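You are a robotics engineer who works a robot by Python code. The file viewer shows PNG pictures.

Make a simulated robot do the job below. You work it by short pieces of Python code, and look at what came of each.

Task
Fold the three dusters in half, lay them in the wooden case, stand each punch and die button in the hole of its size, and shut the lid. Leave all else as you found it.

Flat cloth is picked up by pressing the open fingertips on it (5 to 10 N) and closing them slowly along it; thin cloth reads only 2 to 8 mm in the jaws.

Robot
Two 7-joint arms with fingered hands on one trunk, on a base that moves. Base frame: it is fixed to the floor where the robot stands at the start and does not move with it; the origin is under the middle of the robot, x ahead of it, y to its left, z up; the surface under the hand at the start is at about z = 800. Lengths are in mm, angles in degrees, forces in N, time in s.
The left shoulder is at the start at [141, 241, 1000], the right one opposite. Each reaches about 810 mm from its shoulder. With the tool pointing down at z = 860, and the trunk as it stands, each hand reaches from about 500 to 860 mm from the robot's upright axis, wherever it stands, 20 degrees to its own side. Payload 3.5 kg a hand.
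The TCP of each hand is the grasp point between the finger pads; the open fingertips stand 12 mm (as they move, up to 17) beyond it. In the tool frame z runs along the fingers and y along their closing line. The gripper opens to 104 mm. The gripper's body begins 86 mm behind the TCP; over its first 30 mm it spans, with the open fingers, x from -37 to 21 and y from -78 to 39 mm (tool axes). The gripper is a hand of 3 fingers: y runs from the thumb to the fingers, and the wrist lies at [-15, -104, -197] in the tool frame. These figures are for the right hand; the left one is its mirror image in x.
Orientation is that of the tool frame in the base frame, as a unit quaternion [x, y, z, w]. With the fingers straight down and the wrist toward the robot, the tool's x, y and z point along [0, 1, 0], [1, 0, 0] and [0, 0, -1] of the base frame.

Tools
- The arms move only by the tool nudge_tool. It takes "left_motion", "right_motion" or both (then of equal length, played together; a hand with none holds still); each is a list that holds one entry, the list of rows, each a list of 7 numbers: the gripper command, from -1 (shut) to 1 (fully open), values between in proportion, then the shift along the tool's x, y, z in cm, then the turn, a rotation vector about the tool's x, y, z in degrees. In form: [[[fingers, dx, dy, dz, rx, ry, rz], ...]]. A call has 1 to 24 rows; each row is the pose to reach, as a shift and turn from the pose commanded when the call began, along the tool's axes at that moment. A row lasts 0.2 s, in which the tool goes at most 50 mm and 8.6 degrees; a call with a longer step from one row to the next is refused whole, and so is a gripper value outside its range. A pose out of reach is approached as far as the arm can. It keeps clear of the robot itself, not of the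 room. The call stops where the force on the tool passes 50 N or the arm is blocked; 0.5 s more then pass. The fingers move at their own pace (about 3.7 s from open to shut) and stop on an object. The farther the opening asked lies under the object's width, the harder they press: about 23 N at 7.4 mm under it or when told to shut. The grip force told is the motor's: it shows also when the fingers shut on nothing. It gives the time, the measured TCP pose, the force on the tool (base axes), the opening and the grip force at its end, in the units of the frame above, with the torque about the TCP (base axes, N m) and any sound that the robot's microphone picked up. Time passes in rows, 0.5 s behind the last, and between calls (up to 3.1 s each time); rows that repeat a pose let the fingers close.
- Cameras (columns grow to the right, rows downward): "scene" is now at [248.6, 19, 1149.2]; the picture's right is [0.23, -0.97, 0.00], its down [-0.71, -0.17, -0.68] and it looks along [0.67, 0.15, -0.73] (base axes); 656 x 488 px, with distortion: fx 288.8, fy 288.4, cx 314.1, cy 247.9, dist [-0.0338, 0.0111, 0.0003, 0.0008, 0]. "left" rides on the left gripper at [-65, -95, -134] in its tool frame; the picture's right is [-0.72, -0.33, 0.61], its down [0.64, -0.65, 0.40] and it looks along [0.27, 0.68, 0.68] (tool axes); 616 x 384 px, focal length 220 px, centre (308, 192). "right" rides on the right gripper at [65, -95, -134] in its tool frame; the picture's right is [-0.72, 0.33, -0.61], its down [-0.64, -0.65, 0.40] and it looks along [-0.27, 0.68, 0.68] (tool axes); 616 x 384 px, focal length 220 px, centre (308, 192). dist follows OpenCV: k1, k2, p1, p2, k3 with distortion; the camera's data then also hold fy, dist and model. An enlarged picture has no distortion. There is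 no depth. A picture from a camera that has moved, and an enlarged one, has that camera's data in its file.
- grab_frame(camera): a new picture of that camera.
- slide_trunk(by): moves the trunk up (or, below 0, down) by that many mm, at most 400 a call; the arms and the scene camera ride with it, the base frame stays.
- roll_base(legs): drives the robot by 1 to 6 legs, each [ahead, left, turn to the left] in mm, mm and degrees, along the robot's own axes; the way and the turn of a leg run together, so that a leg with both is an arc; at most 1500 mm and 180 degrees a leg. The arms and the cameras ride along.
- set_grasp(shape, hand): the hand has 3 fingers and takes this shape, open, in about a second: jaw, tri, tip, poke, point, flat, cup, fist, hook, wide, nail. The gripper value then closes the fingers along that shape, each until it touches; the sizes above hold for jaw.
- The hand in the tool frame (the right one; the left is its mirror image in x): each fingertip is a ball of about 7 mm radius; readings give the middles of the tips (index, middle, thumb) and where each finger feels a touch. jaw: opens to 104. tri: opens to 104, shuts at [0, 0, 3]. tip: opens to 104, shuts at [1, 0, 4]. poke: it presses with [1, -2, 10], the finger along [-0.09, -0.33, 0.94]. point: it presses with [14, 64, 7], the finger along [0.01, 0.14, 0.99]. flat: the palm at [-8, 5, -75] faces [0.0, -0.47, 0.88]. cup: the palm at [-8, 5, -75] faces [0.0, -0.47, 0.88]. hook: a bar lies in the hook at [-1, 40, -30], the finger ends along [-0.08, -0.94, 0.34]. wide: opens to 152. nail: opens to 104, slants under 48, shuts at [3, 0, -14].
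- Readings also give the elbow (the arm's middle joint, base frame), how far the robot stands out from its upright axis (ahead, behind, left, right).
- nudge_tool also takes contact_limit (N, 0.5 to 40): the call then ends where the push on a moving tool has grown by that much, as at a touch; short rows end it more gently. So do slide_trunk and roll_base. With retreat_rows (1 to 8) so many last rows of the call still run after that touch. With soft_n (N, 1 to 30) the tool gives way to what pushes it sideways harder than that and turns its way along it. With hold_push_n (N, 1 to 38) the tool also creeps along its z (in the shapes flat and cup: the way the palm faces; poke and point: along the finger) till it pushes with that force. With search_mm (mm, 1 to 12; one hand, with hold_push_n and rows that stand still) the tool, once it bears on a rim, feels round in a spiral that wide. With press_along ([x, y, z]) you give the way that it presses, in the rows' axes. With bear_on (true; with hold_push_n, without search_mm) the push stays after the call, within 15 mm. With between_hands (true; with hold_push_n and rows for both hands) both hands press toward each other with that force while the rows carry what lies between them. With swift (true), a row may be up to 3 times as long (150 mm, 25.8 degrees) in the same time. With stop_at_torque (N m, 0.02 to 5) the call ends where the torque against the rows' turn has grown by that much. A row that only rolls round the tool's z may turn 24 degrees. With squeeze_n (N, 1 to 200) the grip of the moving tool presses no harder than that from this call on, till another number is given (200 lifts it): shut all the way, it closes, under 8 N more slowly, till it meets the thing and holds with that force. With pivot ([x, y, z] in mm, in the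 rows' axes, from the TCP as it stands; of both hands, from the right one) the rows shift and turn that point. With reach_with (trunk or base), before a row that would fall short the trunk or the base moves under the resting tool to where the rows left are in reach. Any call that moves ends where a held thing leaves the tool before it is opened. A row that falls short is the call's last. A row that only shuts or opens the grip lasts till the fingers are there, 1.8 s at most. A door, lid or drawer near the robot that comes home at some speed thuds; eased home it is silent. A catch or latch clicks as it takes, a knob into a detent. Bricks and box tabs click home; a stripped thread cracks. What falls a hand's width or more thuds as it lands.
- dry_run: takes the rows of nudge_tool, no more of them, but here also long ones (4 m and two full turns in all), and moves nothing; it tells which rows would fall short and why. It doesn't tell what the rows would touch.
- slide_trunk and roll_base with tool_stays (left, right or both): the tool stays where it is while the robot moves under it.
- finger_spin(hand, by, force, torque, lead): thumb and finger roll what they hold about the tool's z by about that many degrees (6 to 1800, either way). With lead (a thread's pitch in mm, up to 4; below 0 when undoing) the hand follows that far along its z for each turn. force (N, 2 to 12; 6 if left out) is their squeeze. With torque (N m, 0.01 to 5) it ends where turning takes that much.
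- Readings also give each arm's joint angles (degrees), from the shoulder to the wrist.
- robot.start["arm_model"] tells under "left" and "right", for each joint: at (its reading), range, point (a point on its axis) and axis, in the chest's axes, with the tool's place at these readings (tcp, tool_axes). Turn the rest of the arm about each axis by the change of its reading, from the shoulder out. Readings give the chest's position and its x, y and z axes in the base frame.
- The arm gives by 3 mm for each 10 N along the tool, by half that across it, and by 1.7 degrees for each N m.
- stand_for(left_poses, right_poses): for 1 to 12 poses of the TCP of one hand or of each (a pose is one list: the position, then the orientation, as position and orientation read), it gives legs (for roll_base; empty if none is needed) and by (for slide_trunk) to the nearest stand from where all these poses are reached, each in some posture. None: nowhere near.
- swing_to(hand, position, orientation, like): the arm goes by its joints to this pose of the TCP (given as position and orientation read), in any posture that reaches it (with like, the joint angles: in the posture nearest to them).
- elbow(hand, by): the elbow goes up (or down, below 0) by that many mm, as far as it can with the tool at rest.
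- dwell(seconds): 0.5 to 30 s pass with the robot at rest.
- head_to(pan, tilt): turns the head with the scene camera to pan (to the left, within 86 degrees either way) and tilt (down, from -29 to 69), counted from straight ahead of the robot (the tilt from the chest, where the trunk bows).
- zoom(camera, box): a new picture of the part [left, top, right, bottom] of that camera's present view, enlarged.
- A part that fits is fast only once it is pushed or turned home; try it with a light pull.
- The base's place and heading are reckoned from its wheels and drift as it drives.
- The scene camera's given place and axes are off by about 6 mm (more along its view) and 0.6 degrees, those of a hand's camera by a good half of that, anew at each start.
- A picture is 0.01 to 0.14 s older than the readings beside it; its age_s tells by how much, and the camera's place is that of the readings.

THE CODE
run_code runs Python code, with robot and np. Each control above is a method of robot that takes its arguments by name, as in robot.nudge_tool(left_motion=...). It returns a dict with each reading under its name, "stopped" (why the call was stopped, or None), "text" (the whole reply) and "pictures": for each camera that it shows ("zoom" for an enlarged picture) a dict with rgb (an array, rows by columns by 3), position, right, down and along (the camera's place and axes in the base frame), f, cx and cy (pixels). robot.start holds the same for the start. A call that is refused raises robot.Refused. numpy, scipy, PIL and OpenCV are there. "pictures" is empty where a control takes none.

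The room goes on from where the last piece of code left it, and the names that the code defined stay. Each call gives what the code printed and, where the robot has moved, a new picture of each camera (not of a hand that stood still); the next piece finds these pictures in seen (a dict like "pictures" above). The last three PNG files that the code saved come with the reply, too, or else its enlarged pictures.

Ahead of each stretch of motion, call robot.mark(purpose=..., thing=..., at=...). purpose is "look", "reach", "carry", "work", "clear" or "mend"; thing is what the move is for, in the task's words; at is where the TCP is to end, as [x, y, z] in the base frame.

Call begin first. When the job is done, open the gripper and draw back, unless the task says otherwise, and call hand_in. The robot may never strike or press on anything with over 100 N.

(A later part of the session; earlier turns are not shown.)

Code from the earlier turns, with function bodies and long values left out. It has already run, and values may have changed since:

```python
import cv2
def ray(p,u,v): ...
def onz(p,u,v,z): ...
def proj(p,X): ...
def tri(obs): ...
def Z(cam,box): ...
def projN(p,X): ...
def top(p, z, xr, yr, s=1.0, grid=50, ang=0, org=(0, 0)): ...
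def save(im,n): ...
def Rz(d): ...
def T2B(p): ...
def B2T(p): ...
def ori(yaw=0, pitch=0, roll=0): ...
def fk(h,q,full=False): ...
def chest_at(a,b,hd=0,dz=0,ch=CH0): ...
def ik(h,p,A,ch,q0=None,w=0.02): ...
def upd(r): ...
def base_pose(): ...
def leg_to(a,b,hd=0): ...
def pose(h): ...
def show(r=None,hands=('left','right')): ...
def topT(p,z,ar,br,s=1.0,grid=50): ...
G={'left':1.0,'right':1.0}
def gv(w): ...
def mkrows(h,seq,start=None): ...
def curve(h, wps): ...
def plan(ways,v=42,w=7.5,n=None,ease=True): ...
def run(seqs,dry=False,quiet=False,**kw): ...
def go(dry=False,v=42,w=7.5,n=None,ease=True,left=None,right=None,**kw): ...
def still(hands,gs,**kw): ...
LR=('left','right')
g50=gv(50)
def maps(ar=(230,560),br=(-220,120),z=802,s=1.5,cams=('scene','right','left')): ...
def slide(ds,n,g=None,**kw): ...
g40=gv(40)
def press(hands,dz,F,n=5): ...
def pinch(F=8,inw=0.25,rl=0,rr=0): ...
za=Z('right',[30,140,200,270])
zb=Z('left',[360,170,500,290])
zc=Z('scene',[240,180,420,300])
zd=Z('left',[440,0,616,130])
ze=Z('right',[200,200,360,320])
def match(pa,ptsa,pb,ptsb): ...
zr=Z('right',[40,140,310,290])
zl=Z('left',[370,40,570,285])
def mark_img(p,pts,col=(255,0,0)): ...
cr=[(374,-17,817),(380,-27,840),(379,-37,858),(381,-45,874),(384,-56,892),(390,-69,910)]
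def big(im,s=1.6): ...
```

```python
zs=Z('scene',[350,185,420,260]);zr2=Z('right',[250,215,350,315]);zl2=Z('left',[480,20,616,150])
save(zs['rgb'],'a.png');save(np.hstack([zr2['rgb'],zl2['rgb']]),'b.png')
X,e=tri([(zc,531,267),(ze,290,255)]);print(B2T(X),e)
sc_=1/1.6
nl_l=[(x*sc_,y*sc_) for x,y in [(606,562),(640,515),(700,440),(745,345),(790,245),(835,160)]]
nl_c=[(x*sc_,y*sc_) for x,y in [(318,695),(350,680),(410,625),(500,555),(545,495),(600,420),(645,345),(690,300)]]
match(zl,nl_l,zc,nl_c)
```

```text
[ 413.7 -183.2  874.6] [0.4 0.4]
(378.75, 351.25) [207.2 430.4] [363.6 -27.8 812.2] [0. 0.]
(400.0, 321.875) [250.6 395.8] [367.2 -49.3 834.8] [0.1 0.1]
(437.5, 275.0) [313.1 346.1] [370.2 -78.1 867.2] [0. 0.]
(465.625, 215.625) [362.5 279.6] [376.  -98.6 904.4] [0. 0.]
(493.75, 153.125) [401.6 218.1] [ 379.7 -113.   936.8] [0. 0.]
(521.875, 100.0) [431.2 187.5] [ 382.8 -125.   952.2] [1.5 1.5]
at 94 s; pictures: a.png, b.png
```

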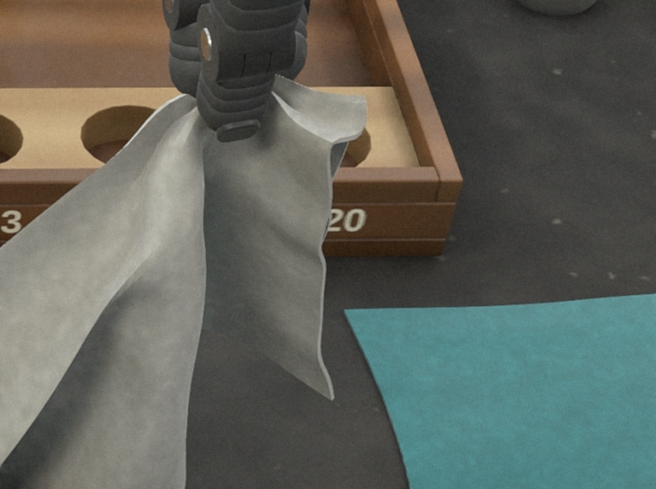

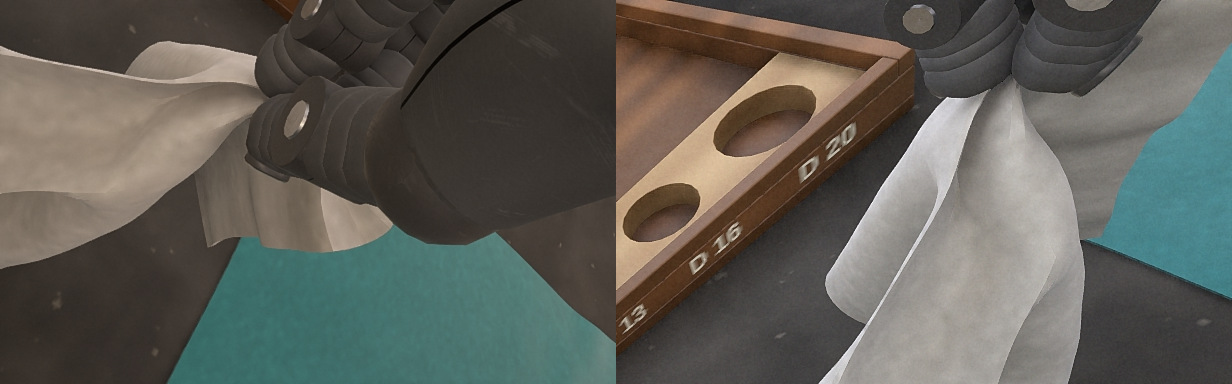

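```python
robot.mark(purpose='mend',thing='white duster (grip the midline again with the left hand)',at=T2B([390,-25,900]).tolist())
r=go(left=[([392,28,960],ori(0,0),g50),([385,10,925],ori(0,0),g50)],right=[([408,-178,950],ori(0,0),-1),([400,-212,905],ori(0,0),-1)],v=16)
zr=Z('right',[0,40,320,290]);zl=Z('left',[300,20,600,290]);zc=Z('scene',[240,200,440,320])
save(np.hstack([zr['rgb'],zl['rgb']]),'a.png');save(zc['rgb'],'b.png')
```

```text
t 96.1 stopped None base [-151.6  -59.6    0.1] chest [-37.9, -79.2, 1078.4] {}
  left [384.6   9.8 924.7] ypr [ 0.1 -0.3 -0.1] F [0.4 0.2 0. ] Tq [-0.02, 0.05, 0.0] w 49.4 g 0.0 tips [[-6.3, 32.2, 3.1], [10.9, 31.9, 4.5], [-0.2, -33.0, 2.5]] q [111.7, 28.5, -88.4, 113.7, 61.1, -88.9, 85.4]
  right [ 400.3 -212.8  904.3] ypr [ 0.4  0.1 -0.1] F [ 0.5 -0.  -0.2] Tq [-0.0, 0.07, 0.02] w 0.0 g 23.2 tips [[6.4, 0.9, 3.7], [-12.0, 3.2, 1.9], [0.1, -11.2, 2.6]] q [130.0, 40.4, -114.9, 117.6, -114.7, 66.4, -96.0]
at 96 s; pictures: scene, right, left, a.png, b.png
```

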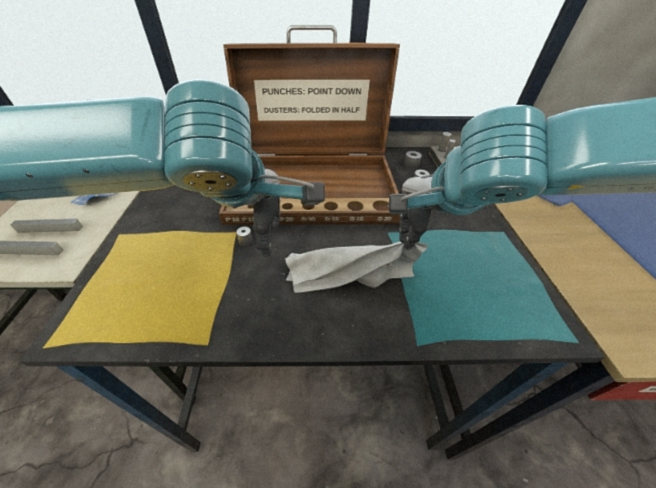

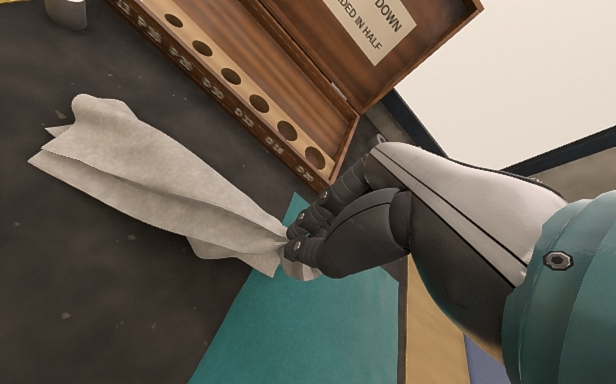

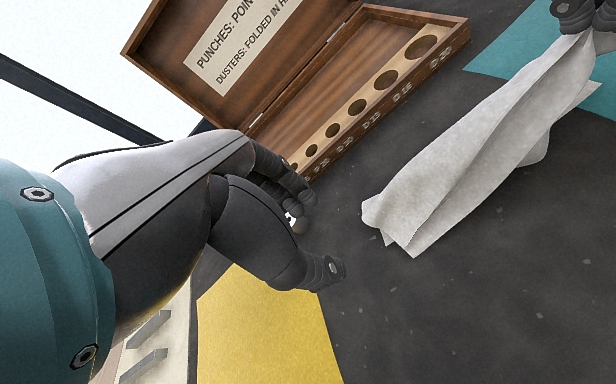

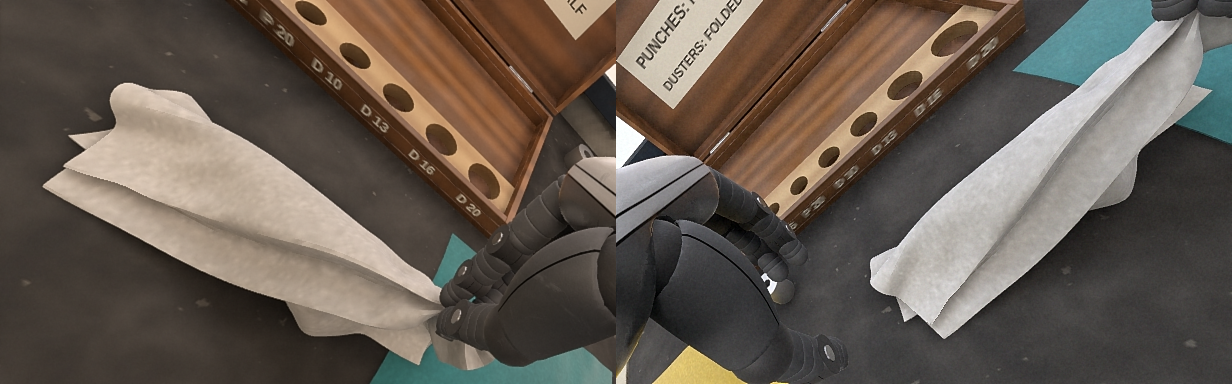

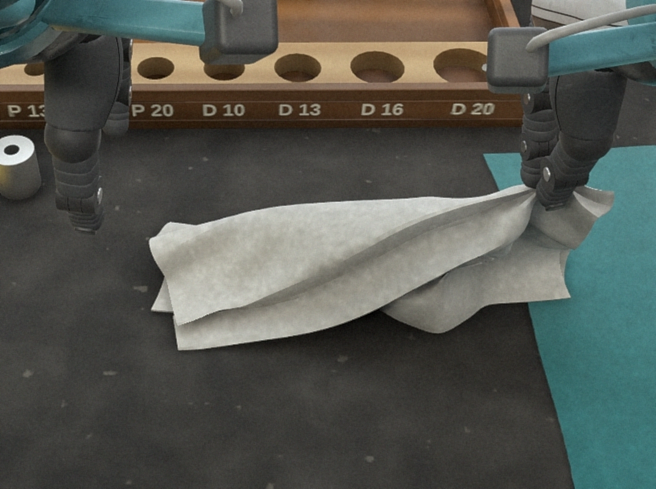

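```python
zr=Z('right',[15,80,175,230]);zl=Z('left',[350,140,490,270]);zc=Z('scene',[275,235,355,305])
save(big(zr['rgb']),'a.png');save(big(zl['rgb']),'b.png');save(zc['rgb'],'c.png')
```

```text
at 96 s; pictures: a.png, b.png, c.png
```

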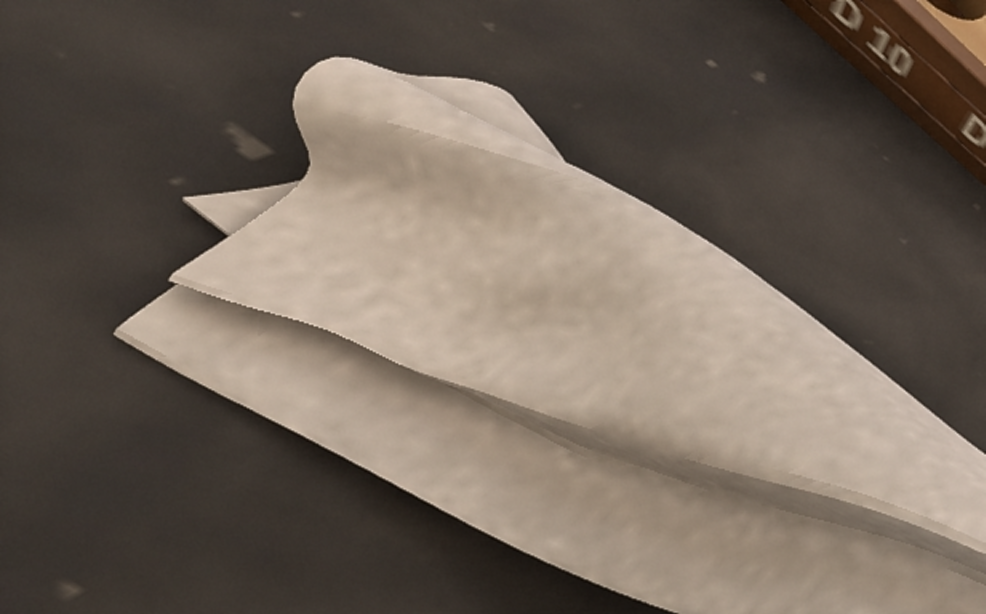

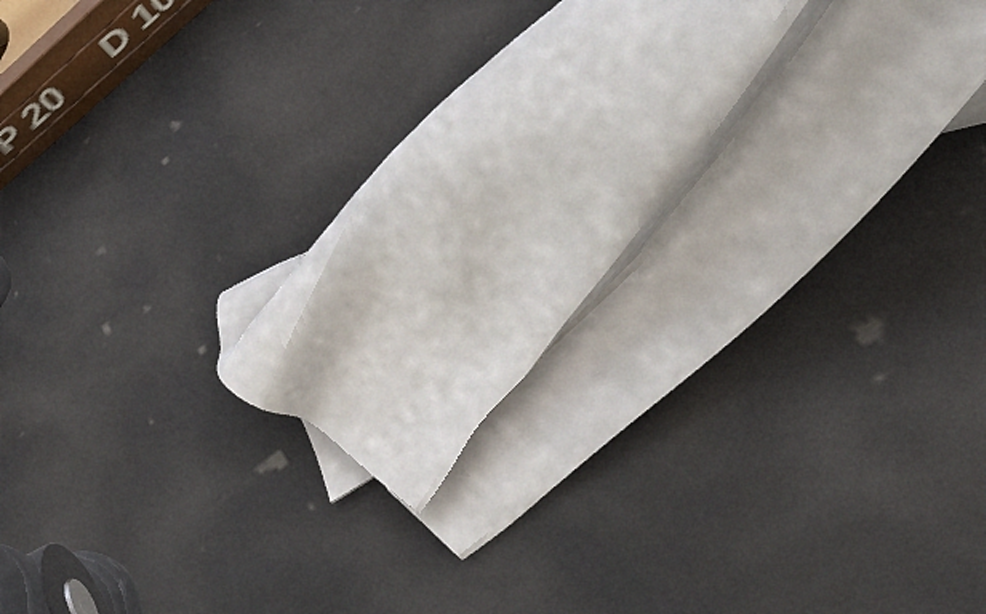

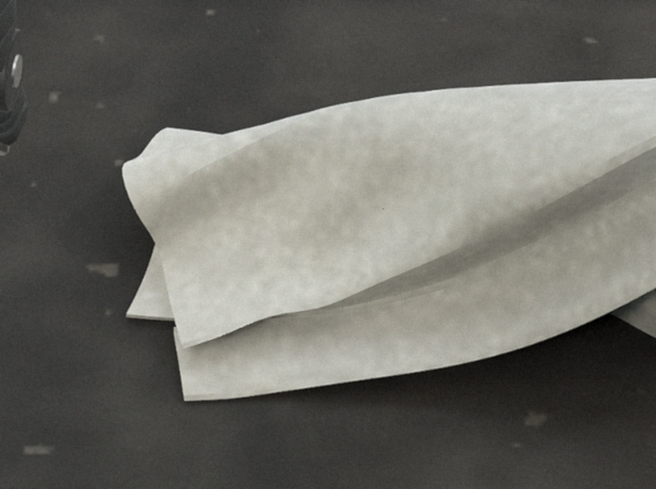

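```python
f=lambda L:[(x/1.6,y/1.6) for x,y in L]
for k,(a_,b_,c_) in {'crest end':((170,279),(421,513),(185,347)),'near lobe':((114,332),(462,559),(184,401)),'peek':((183,199),(331,501),(127,318)),'spot':((248,143),(271,463),(103,269))}.items():
    X,e=tri([(zr,*f([a_])[0]),(zl,*f([b_])[0]),(zc,*c_)]);X2,e2=tri([(zr,*f([a_])[0]),(zl,*f([b_])[0])]);print(k,B2T(X),e,B2T(X2),e2)
match(zl,f([(450,470),(478,425),(527,375),(565,325),(610,268),(690,160)]),zc,[(185,347),(230,332),(270,316),(320,308),(380,285),(450,250),(530,210),(656,140)])
print()
match(zl,f([(550,490),(650,410),(750,325),(850,230)]),zc,[(184,401),(280,392),(380,378),(480,360),(560,335),(656,288)])
print()
match(zl,f([(230,385),(290,345),(320,285),(345,230),(400,148)]),zc,[(125,170),(165,192),(200,170),(260,130),(330,103),(420,90)])
```

```text
crest end [373.6 -26.2 816.3] [1.3 2.3 2.9] [371.9 -29.  820.2] [0.8 0.8]
near lobe [363.5 -26.1 807.3] [1.2 2.6 2.9] [361.8 -29.2 812.6] [0.8 0.8]
peek [389.9  -9.6 808.1] [1.5 2.8 2.8] [387.2 -13.4 814.4] [1.1 1.1]
spot [408.1  -1.9 805.6] [1.8 2.8 3.2] [405.   -5.9 811.1] [1.1 1.1]
(281.25, 293.75) [248.1 324.8] [374.9 -39.7 825.1] [0. 0.]
(298.75, 265.625) [289.4 312.9] [379.9 -50.1 823.7] [0.1 0.1]
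(329.375, 234.375) [343.7 298.9] [380.9 -64.1 828.2] [0.1 0.1]
(353.125, 203.125) [390.1 280. ] [382.5 -75.9 833.7] [0.1 0.1]
(381.25, 167.5) [440.9 254.6] [382.4 -88.2 843.7] [0. 0.]
(431.25, 100.0) [525.7 212.1] [ 383.7 -108.5  858.2] [0. 0.]

(343.75, 306.25) [297.1 389.6] [364.9 -52.3 811.3] [0.1 0.1]
(406.25, 256.25) [395.7 375.2] [365.5 -77.3 816.6] [0.1 0.1]
(468.75, 203.125) [488.8 357.2] [ 366.2 -100.6  823.1] [0.1 0.1]
(531.25, 143.75) [575.7 327.3] [ 366.3 -121.3  835. ] [0. 0.]

(143.75, 240.625) [146.4 181.8] [420.1 -11.5 829.3] [0. 0.]
(181.25, 215.625) [217.5 158.4] [403.9 -32.1 855.9] [0. 0.]
(200.0, 178.125) [268.9 126.6] [404.2 -45.3 867.1] [0. 0.]
(215.625, 143.75) [312.2 109.9] [412.  -56.1 865.2] [0. 0.]
(250.0, 92.5) [388.4  94.6] [423.  -75.7 859.6] [0. 0.]
at 96 s; pictures: none, as the robot has not moved
```

```python
r=go(left=[([381,-45,890],ori(5,5),g40),([382,-53,862],ori(5,5),g40),([383,-53,832],ori(5,5),g40)],v=18)
r=press(('left',),10,4,n=5)
a=Z('left',[255,150,405,310]);b=Z('right',[0,60,170,230])
save(np.hstack([a['rgb'],b['rgb']]),'a.png')
```

```text
t 98.4 stopped None base [-151.6  -59.6    0.1] chest [-38.1, -79.3, 1079.2] {}
  left [383.4 -53.9 831.8] ypr [ 4.8  5.1 -0.2] F [ 0.3  0.2 -0.1] Tq [-0.01, 0.02, 0.0] w 38.4 g 0.0 tips [[-5.6, 27.3, 3.3], [10.5, 27.6, 4.3], [0.7, -27.8, 3.0]] q [103.2, 14.2, -99.2, 108.1, 44.3, -89.4, 102.7]
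t 99.9 stopped None base [-151.6  -59.6    0.1] chest [-38.4, -79.3, 1079.2] {}
  left [384.9 -53.7 814.9] ypr [ 4.7  5.2 -0.3] F [0.5 0.1 2.6] Tq [0.02, 0.15, 0.02] w 38.6 g 0.0 tips [[-5.6, 27.3, 3.3], [10.5, 27.6, 4.3], [0.7, -27.8, 3.0]] q [101.3, 14.0, -100.4, 107.1, 42.0, -88.3, 103.1]
at 100 s; pictures: scene, left, a.png
```

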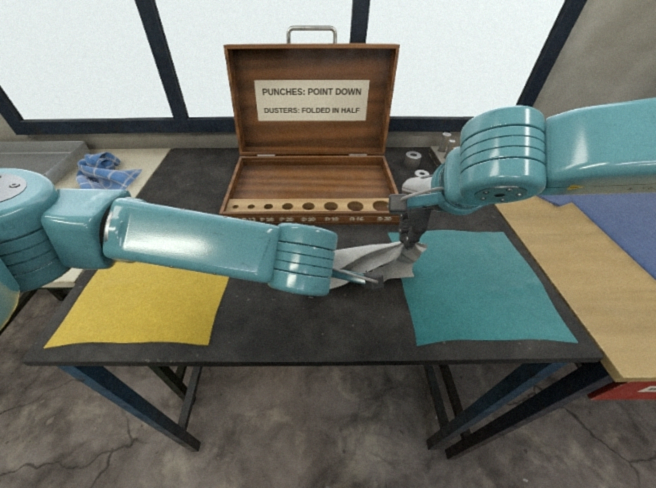

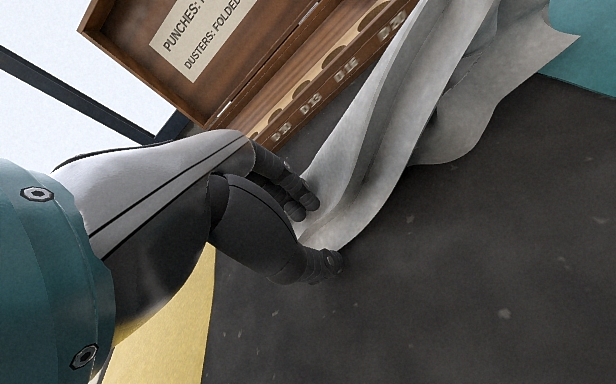

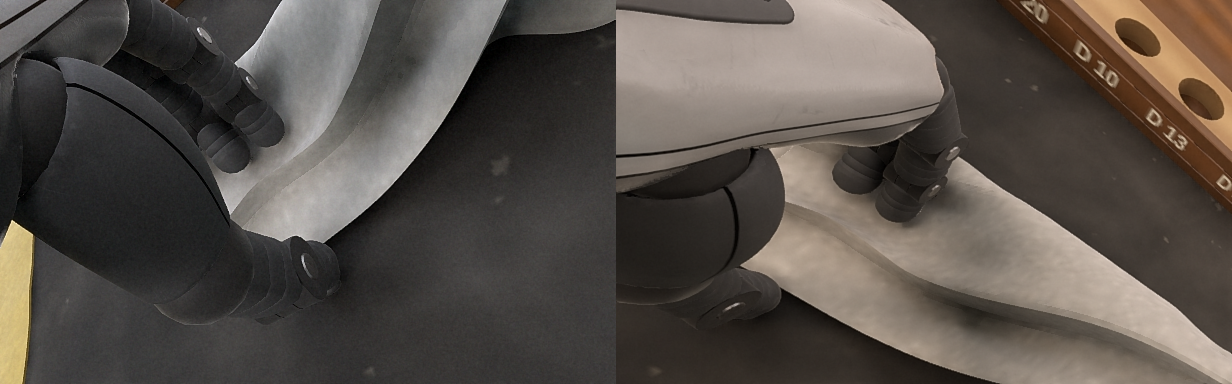

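```python
r=upd(robot.nudge_tool(left_motion=[[[g40,0,0,0,2,0,0],[-1,0,0,0,2,0,0]]+[[-1,0,0,0,2,0,0]]*8],hold_push_n=4,squeeze_n=7));G['left']=-1;show()
a=Z('left',[255,150,405,310]);b=Z('right',[0,60,170,230])
save(np.hstack([a['rgb'],b['rgb']]),'a.png')
```

```text
t 103.9 stopped None base [-151.6  -59.6    0.1] chest [-38.3, -79.4, 1079.2] {}
  left [385.9 -53.7 813.9] ypr [ 5.   3.3 -0.3] F [ 2.  -1.9  4.4] Tq [0.03, 0.06, 0.05] w 0.0 g 7.4 tips [[-6.4, 2.2, 4.4], [11.7, 3.5, 3.9], [-0.7, -14.8, 2.8]] q [101.0, 14.1, -99.5, 105.7, 43.9, -87.7, 101.7]
  right [ 400.2 -212.7  904.6] ypr [ 0.2  0.1 -0.2] F [ 0.8 -0.7 -1.6] Tq [0.14, 0.03, 0.08] w 0.0 g 22.9 tips [[6.4, 0.9, 3.7], [-12.0, 3.2, 1.9], [0.1, -11.2, 2.6]] q [129.9, 40.3, -114.9, 117.5, -114.7, 66.3, -95.9]
at 104 s; pictures: scene, left, a.png
```

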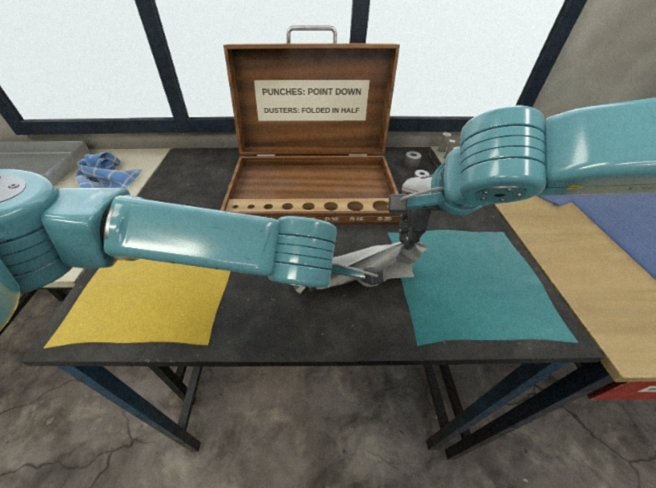

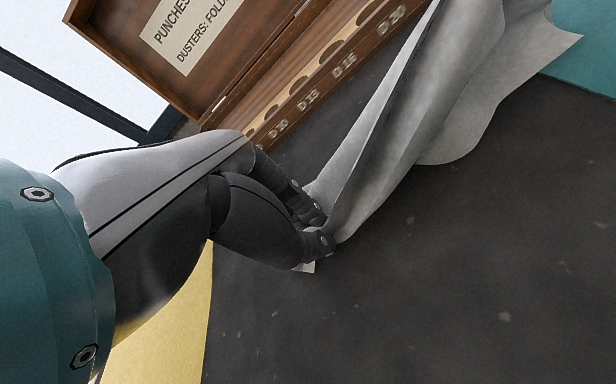

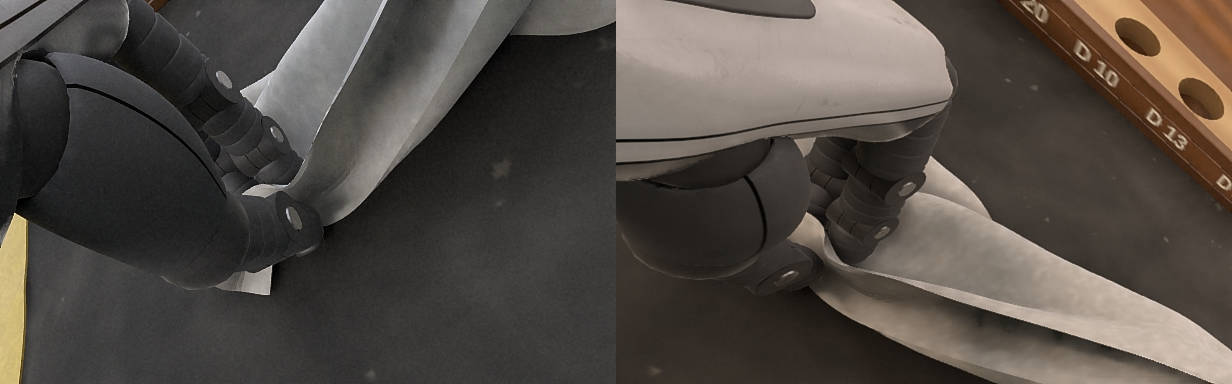

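```python
robot.mark(purpose='work',thing='white duster (fold by lifting its midline)',at=T2B([402,-188,985]).tolist())
Wl=[([389,-49,855],ori(4,3),-1),([397,-34,920],ori(2,1),-1),([402,-9,985],ori(0,0),-1)]
Wr=[([400,-215,912],ori(0,0),-1),([401,-211,938],ori(0,0),-1),([402,-188,985],ori(0,0),-1)]
sq=plan({'left':Wl,'right':Wr},v=20)
print([round(np.linalg.norm(a[0]-b[0])) for a,b in zip(sq['left'],sq['right'])])
d=robot.dry_run(**{h+'_motion':[mkrows(h,s)] for h,s in sq.items()});print(d['text'])
if d['text'].startswith('every'):
    r=run(sq)
    zc=Z('scene',[270,150,460,300])
```

```text
[182, 180, 177, 175, 175, 176, 178, 180, 180, 180, 179, 179]
every row is in reach
left fingertips at the last pose, as now bent (base frame): [[379.0, 142.0, 979.0], [373.0, 158.0, 979.0], [362.0, 140.0, 980.0]]
right fingertips at the last pose, as now bent (base frame): [[443.0, -13.0, 981.0], [452.0, -28.0, 983.0], [434.0, -23.0, 982.0]]
t 106.8 stopped None base [-151.6  -59.6    0.1] chest [-38.4, -79.3, 1079.9] {}
  left [402.1  -8.9 983.2] ypr [-0.2 -0.2 -0.1] F [ 0.3 -0.6 -0.2] Tq [0.07, 0.03, 0.04] w 0.0 g 7.1 tips [[-6.4, 2.2, 4.4], [11.7, 3.5, 3.9], [-1.0, -13.5, 2.7]] q [116.1, 23.5, -83.6, 104.4, 66.8, -91.8, 79.2]
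  right [ 402.1 -187.6  984.9] ypr [-0.2  0.1 -0.2] F [ 0.4 -0.5 -1.2] Tq [0.08, -0.02, 0.05] w 0.0 g 23.4 tips [[6.4, 0.9, 3.7], [-12.0, 3.2, 1.9], [0.1, -11.2, 2.6]] q [137.4, 35.7, -109.0, 111.8, -101.6, 71.7, -101.4]
at 108 s; pictures: scene, right, left, 163_zoom.png
```

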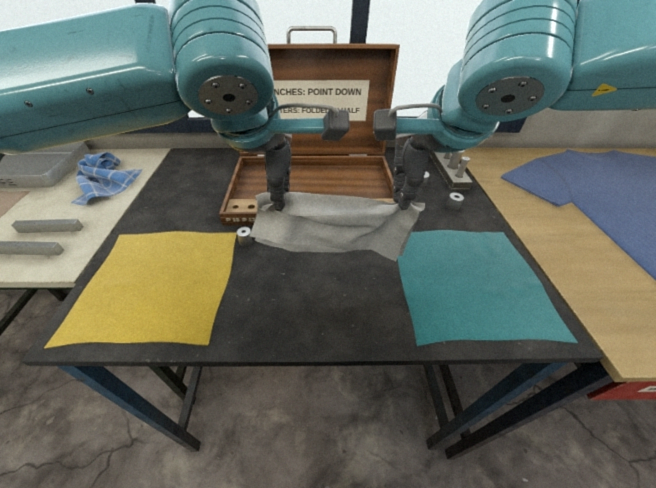

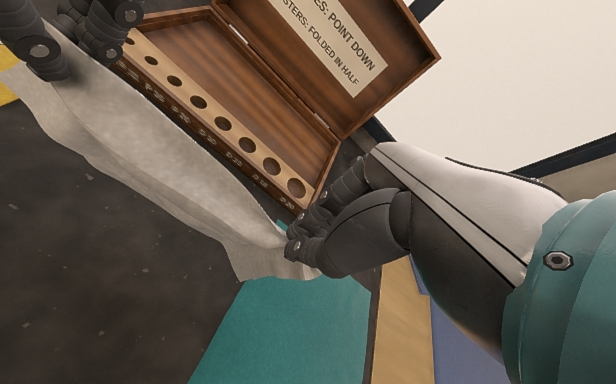

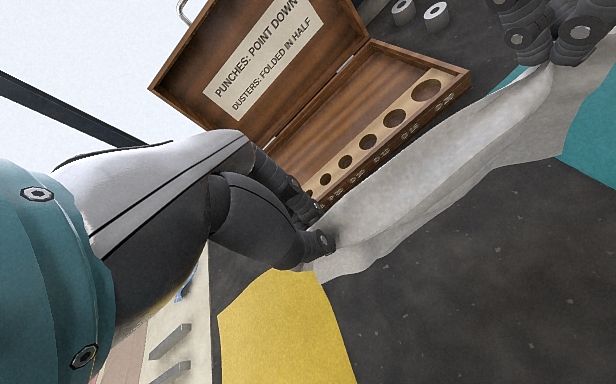

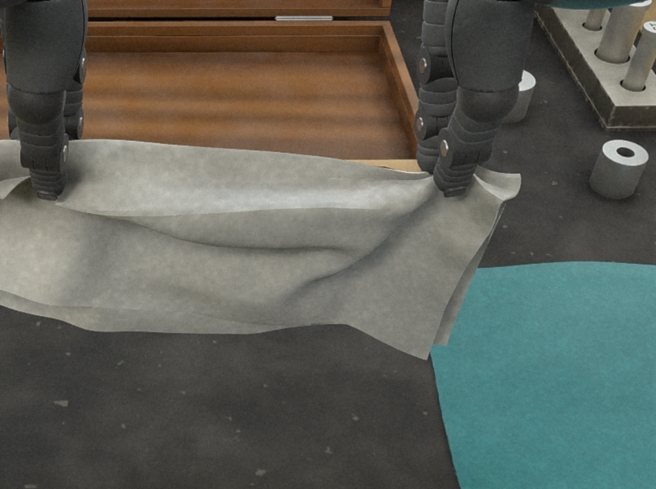

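```python
zc=Z('scene',[240,170,440,280]);zc2=Z('scene',[240,180,320,260]);zr=Z('right',[0,0,330,300]);zl=Z('left',[280,30,616,310])
save(np.hstack([zc['rgb'],zc2['rgb']]),'a.png');save(big(zr['rgb']),'b.png');save(big(zl['rgb']),'c.png')
```

```text
at 108 s; pictures: a.png, b.png, c.png
```

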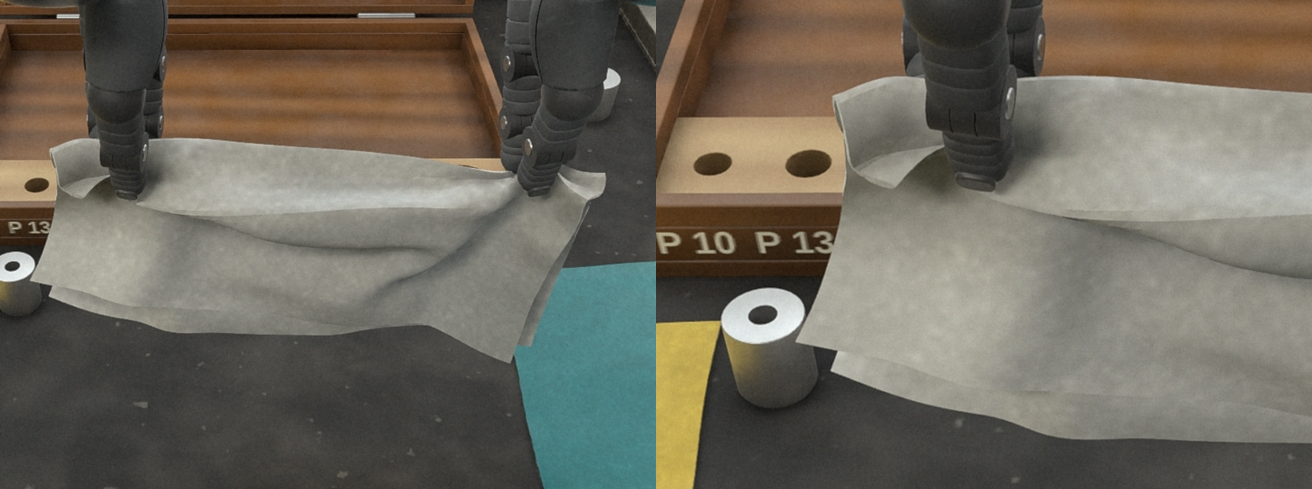

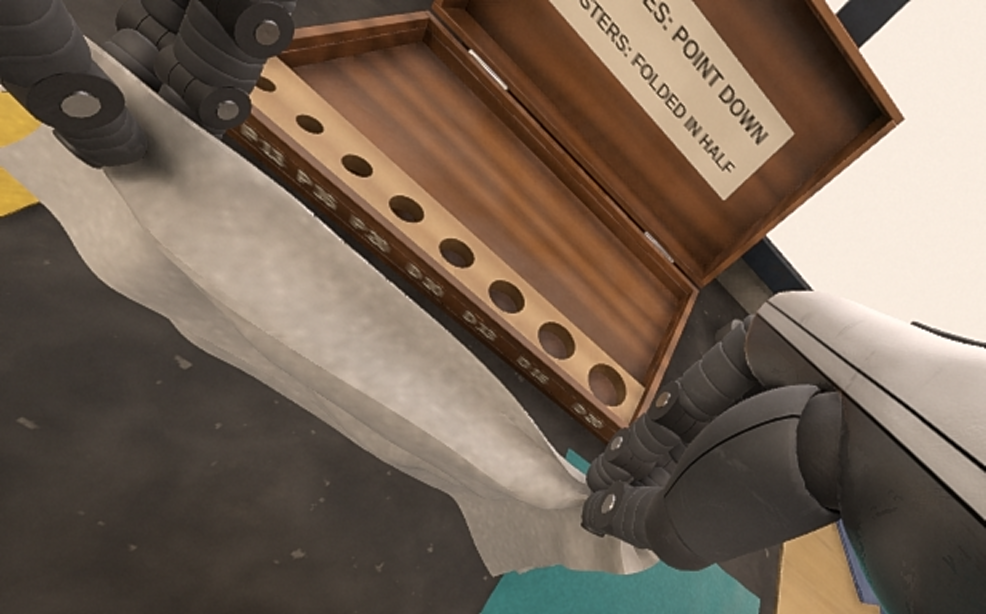

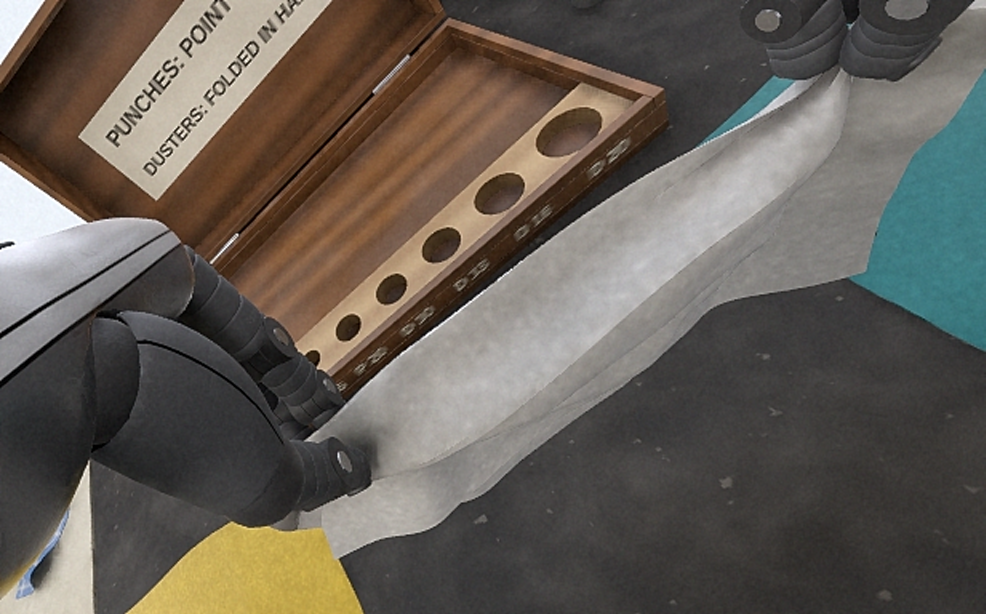

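```python
robot.mark(purpose='carry',thing='white duster into the case',at=T2B([757,-149,828]).tolist())
r=upd(robot.roll_base(legs=[leg_to(-12,-57)]));show()
def lay(bc,half,path,pitch=(0,0,0,0,0),yaw=0):
    return ([([a,bc+half,z],ori(yaw,p),-1) for (a,z),p in zip(path,pitch)],[([a,bc-half,z],ori(yaw,p),-1) for (a,z),p in zip(path,pitch)])
Wl,Wr=lay(-56,91,[(600,968),(645,925),(700,880),(742,846),(757,829)])
sq=plan({'left':Wl,'right':Wr},v=20)
d=robot.dry_run(**{h+'_motion':[mkrows(h,s)] for h,s in sq.items()});print(len(sq['left']),d['text'])
```

```text
t 109.8 stopped None base [-16.4 -56.8  -0.1] chest [89.7, -23.1, 1079.9] {}
  left [541.6  -4.8 983.3] ypr [-0.  -0.2 -0.1] F [-0.3  0.  -0.3] Tq [-0.0, -0.05, 0.01] w 0.0 g 7.2 tips [[-6.4, 2.2, 4.4], [11.7, 3.5, 3.9], [-1.0, -13.5, 2.7]] q [116.1, 23.5, -83.6, 104.5, 66.8, -91.8, 79.3]
  right [ 542.3 -183.6  984.8] ypr [-0.   0.1 -0.2] F [ 0.5 -0.1 -1. ] Tq [0.04, -0.01, 0.03] w 0.0 g 22.6 tips [[6.4, 0.9, 3.7], [-12.0, 3.2, 1.9], [0.1, -11.2, 2.6]] q [137.4, 35.7, -109.0, 111.8, -101.7, 71.7, -101.4]
18 every row is in reach
left fingertips at the last pose, as now bent (base frame): [[690.0, 319.0, 825.0], [684.0, 335.0, 825.0], [674.0, 318.0, 826.0]]
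right fingertips at the last pose, as now bent (base frame): [[754.0, 161.0, 825.0], [764.0, 146.0, 827.0], [745.0, 151.0, 826.0]]
at 110 s; pictures: scene, right, left
```

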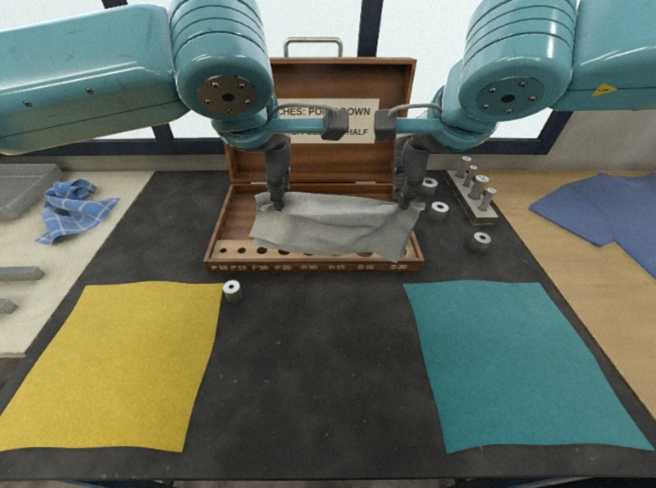

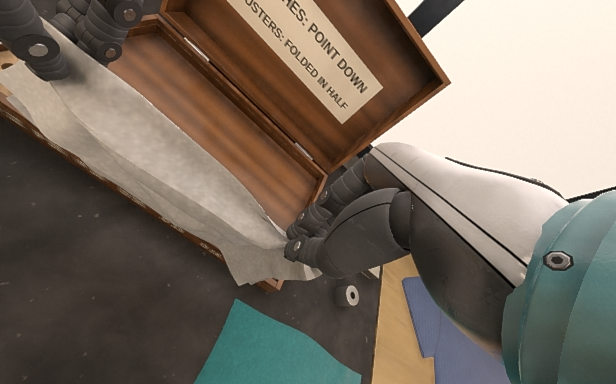

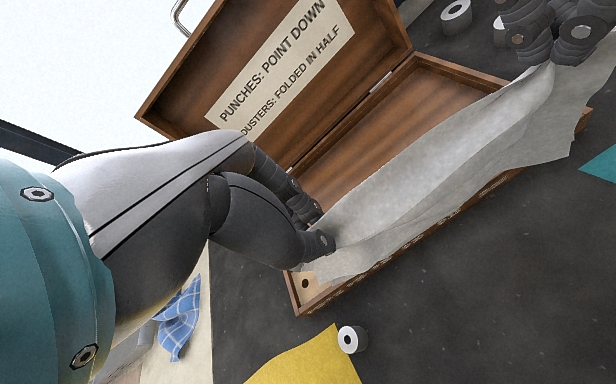

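```python
r=run(sq)
zc=Z('scene',[200,170,430,290])
P=maps(ar=(540,830),br=(-270,160),z=810,s=1.2)
```

```text
t 115.7 stopped None base [-16.  -56.8  -0.1] chest [90.0, -23.2, 1080.3] {}
  left [757.2  34.8 828.7] ypr [-0.   0.1 -0.1] F [ 0.1 -0.9  1. ] Tq [0.06, 0.06, 0.06] w 0.0 g 6.8 tips [[-6.4, 2.2, 4.4], [11.7, 3.5, 3.9], [-1.0, -13.5, 2.7]] q [98.2, -0.6, -84.8, 27.2, 62.5, -54.6, 34.5]
  right [ 757.  -146.6  828.8] ypr [-0.   0.1 -0.1] F [-0.6 -0.4  0.3] Tq [0.1, -0.07, 0.05] w 0.0 g 23.1 tips [[6.4, 0.9, 3.7], [-12.0, 3.2, 1.9], [0.1, -11.2, 2.6]] q [103.3, -0.4, -106.4, 28.2, -97.7, 49.7, -142.7]
at 116 s; pictures: scene, right, left, c.png
```

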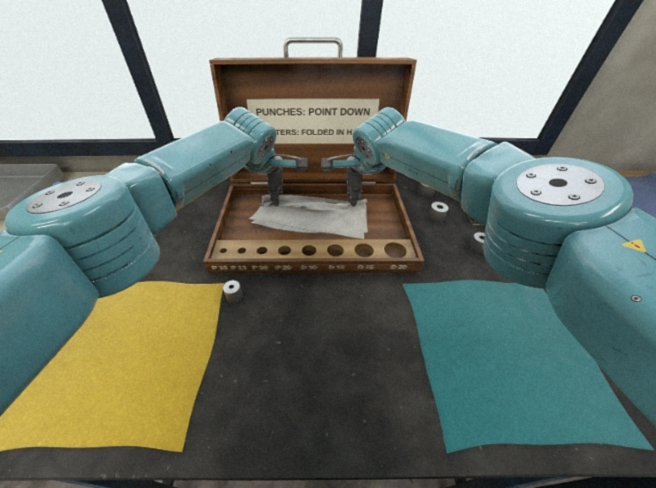

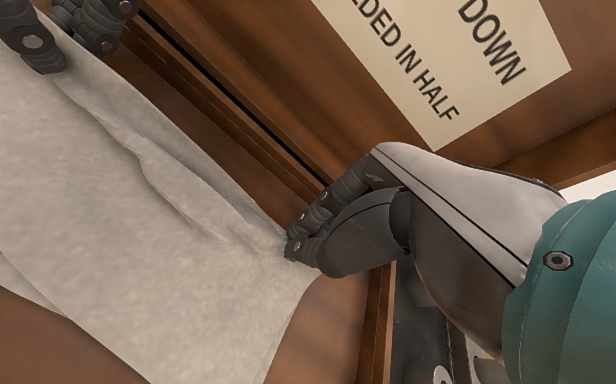

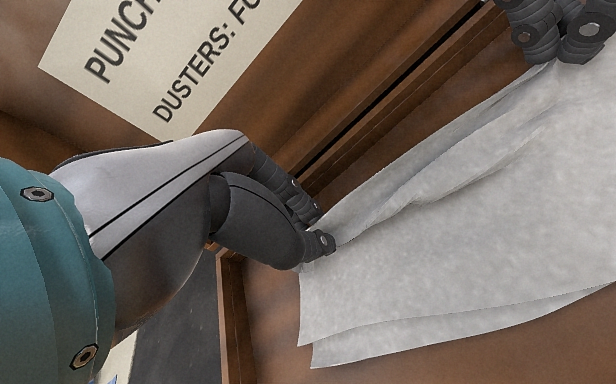

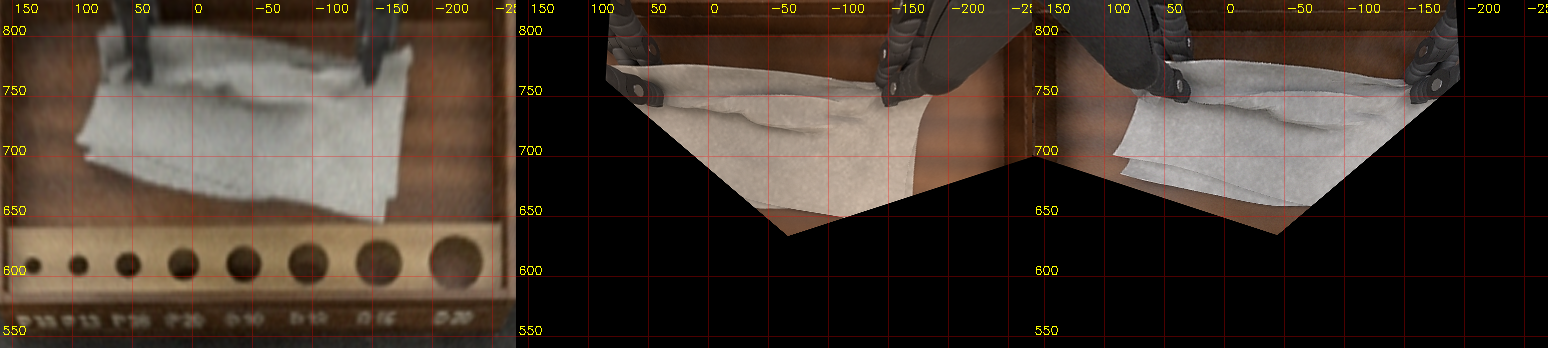

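```python
robot.mark(purpose='clear',thing='white duster',at=T2B([720,-147,915]).tolist())
g26=gv(26)
r=still(LR,[g26])
r=go(left=[([762,35,850],ori(0,0),g26),([755,37,880],ori(0,0),g26),([720,42,915],ori(0,0),g26)],right=[([762,-147,850],ori(0,0),g26),([755,-149,880],ori(0,0),g26),([720,-154,915],ori(0,0),g26)],v=18)
P=maps(ar=(540,830),br=(-270,160),z=810,s=1.2)
```

```text
t 116.8 stopped None base [-16.  -56.8  -0.1] chest [90.1, -23.0, 1080.3] {}
  left [757.4  35.6 828.7] ypr [-0.   0.2 -0.1] F [ 0.  -0.7  0.5] Tq [0.11, 0.04, 0.05] w 27.0 g 0.1 tips [[-6.3, 20.7, 4.4], [11.0, 20.8, 3.5], [-1.1, -21.0, 3.4]] q [98.2, -0.4, -84.8, 27.4, 62.4, -54.6, 34.6]
  right [ 757.3 -146.9  828.6] ypr [-0.   0.1 -0.1] F [-0.4  0.1 -0.2] Tq [-0.02, -0.05, -0.01] w 24.3 g 0.1 tips [[6.2, 21.7, 3.8], [-11.0, 19.9, 3.8], [0.1, -20.7, 3.3]] q [103.3, -0.4, -106.5, 28.3, -97.8, 49.7, -142.6]
t 118.8 stopped None base [-16.  -56.8  -0.1] chest [90.2, -22.9, 1080.0] {}
  left [720.2  41.6 915.5] ypr [-0.  -0.3 -0. ] F [0.1 0.6 0. ] Tq [-0.06, 0.03, -0.04] w 27.4 g 0.1 tips [[-6.3, 20.7, 4.4], [11.0, 20.8, 3.5], [-1.1, -21.0, 3.4]] q [106.9, 12.7, -86.1, 55.5, 63.5, -68.4, 46.7]
  right [ 720.5 -154.7  914.8] ypr [-0.   0.1 -0.2] F [ 0.9 -0.3 -1.5] Tq [0.04, 0.03, 0.04] w 24.5 g 0.0 tips [[6.3, 19.8, 4.0], [-11.0, 19.9, 3.8], [0.1, -20.7, 3.3]] q [115.2, 12.9, -104.3, 56.8, -102.8, 59.9, -129.2]
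at 119 s; pictures: scene, right, left, c.png
```

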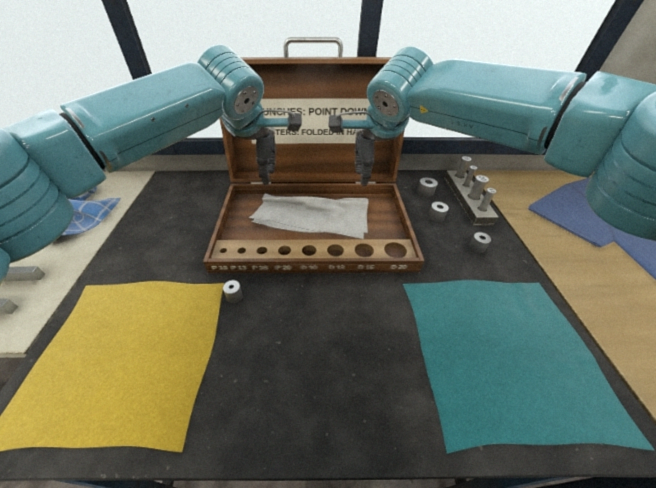

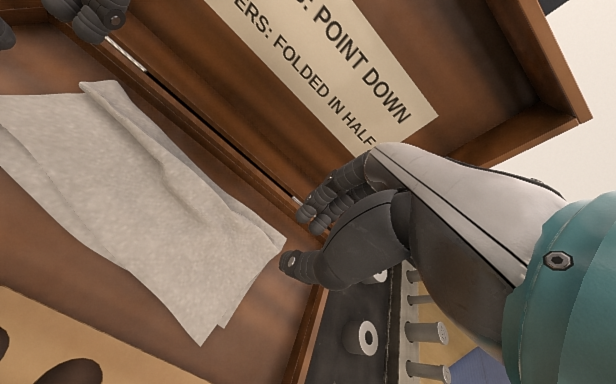

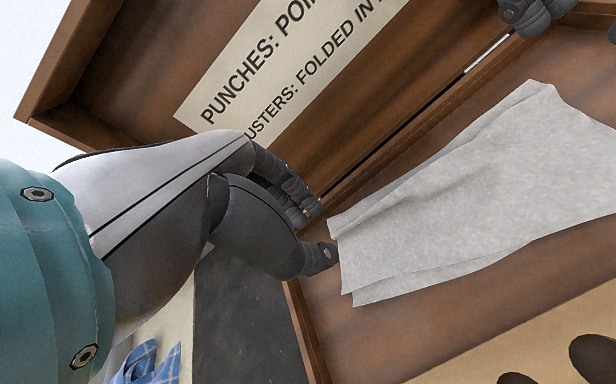

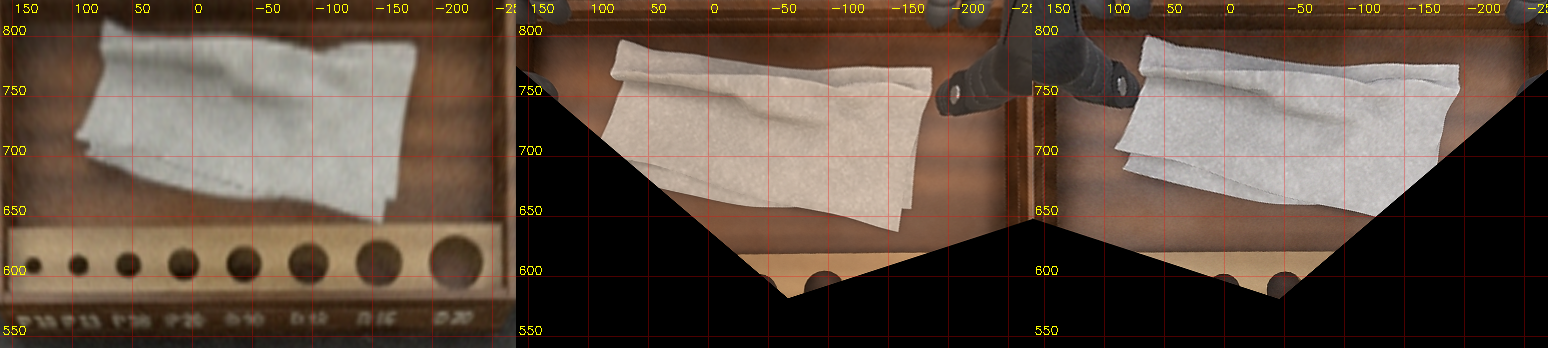

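```python
SW=dict(seen)
a=Z('left',[320,70,616,320]);b=Z('right',[0,70,300,350]);c=Z('scene',[235,180,385,250])
save(np.hstack([a['rgb'],b['rgb']]),'a.png');save(c['rgb'],'b.png')
save(topT(SW['scene'],801,(230,560),(-520,420),1.4),'c.png')
```

```text
at 119 s; pictures: a.png, b.png, c.png
```

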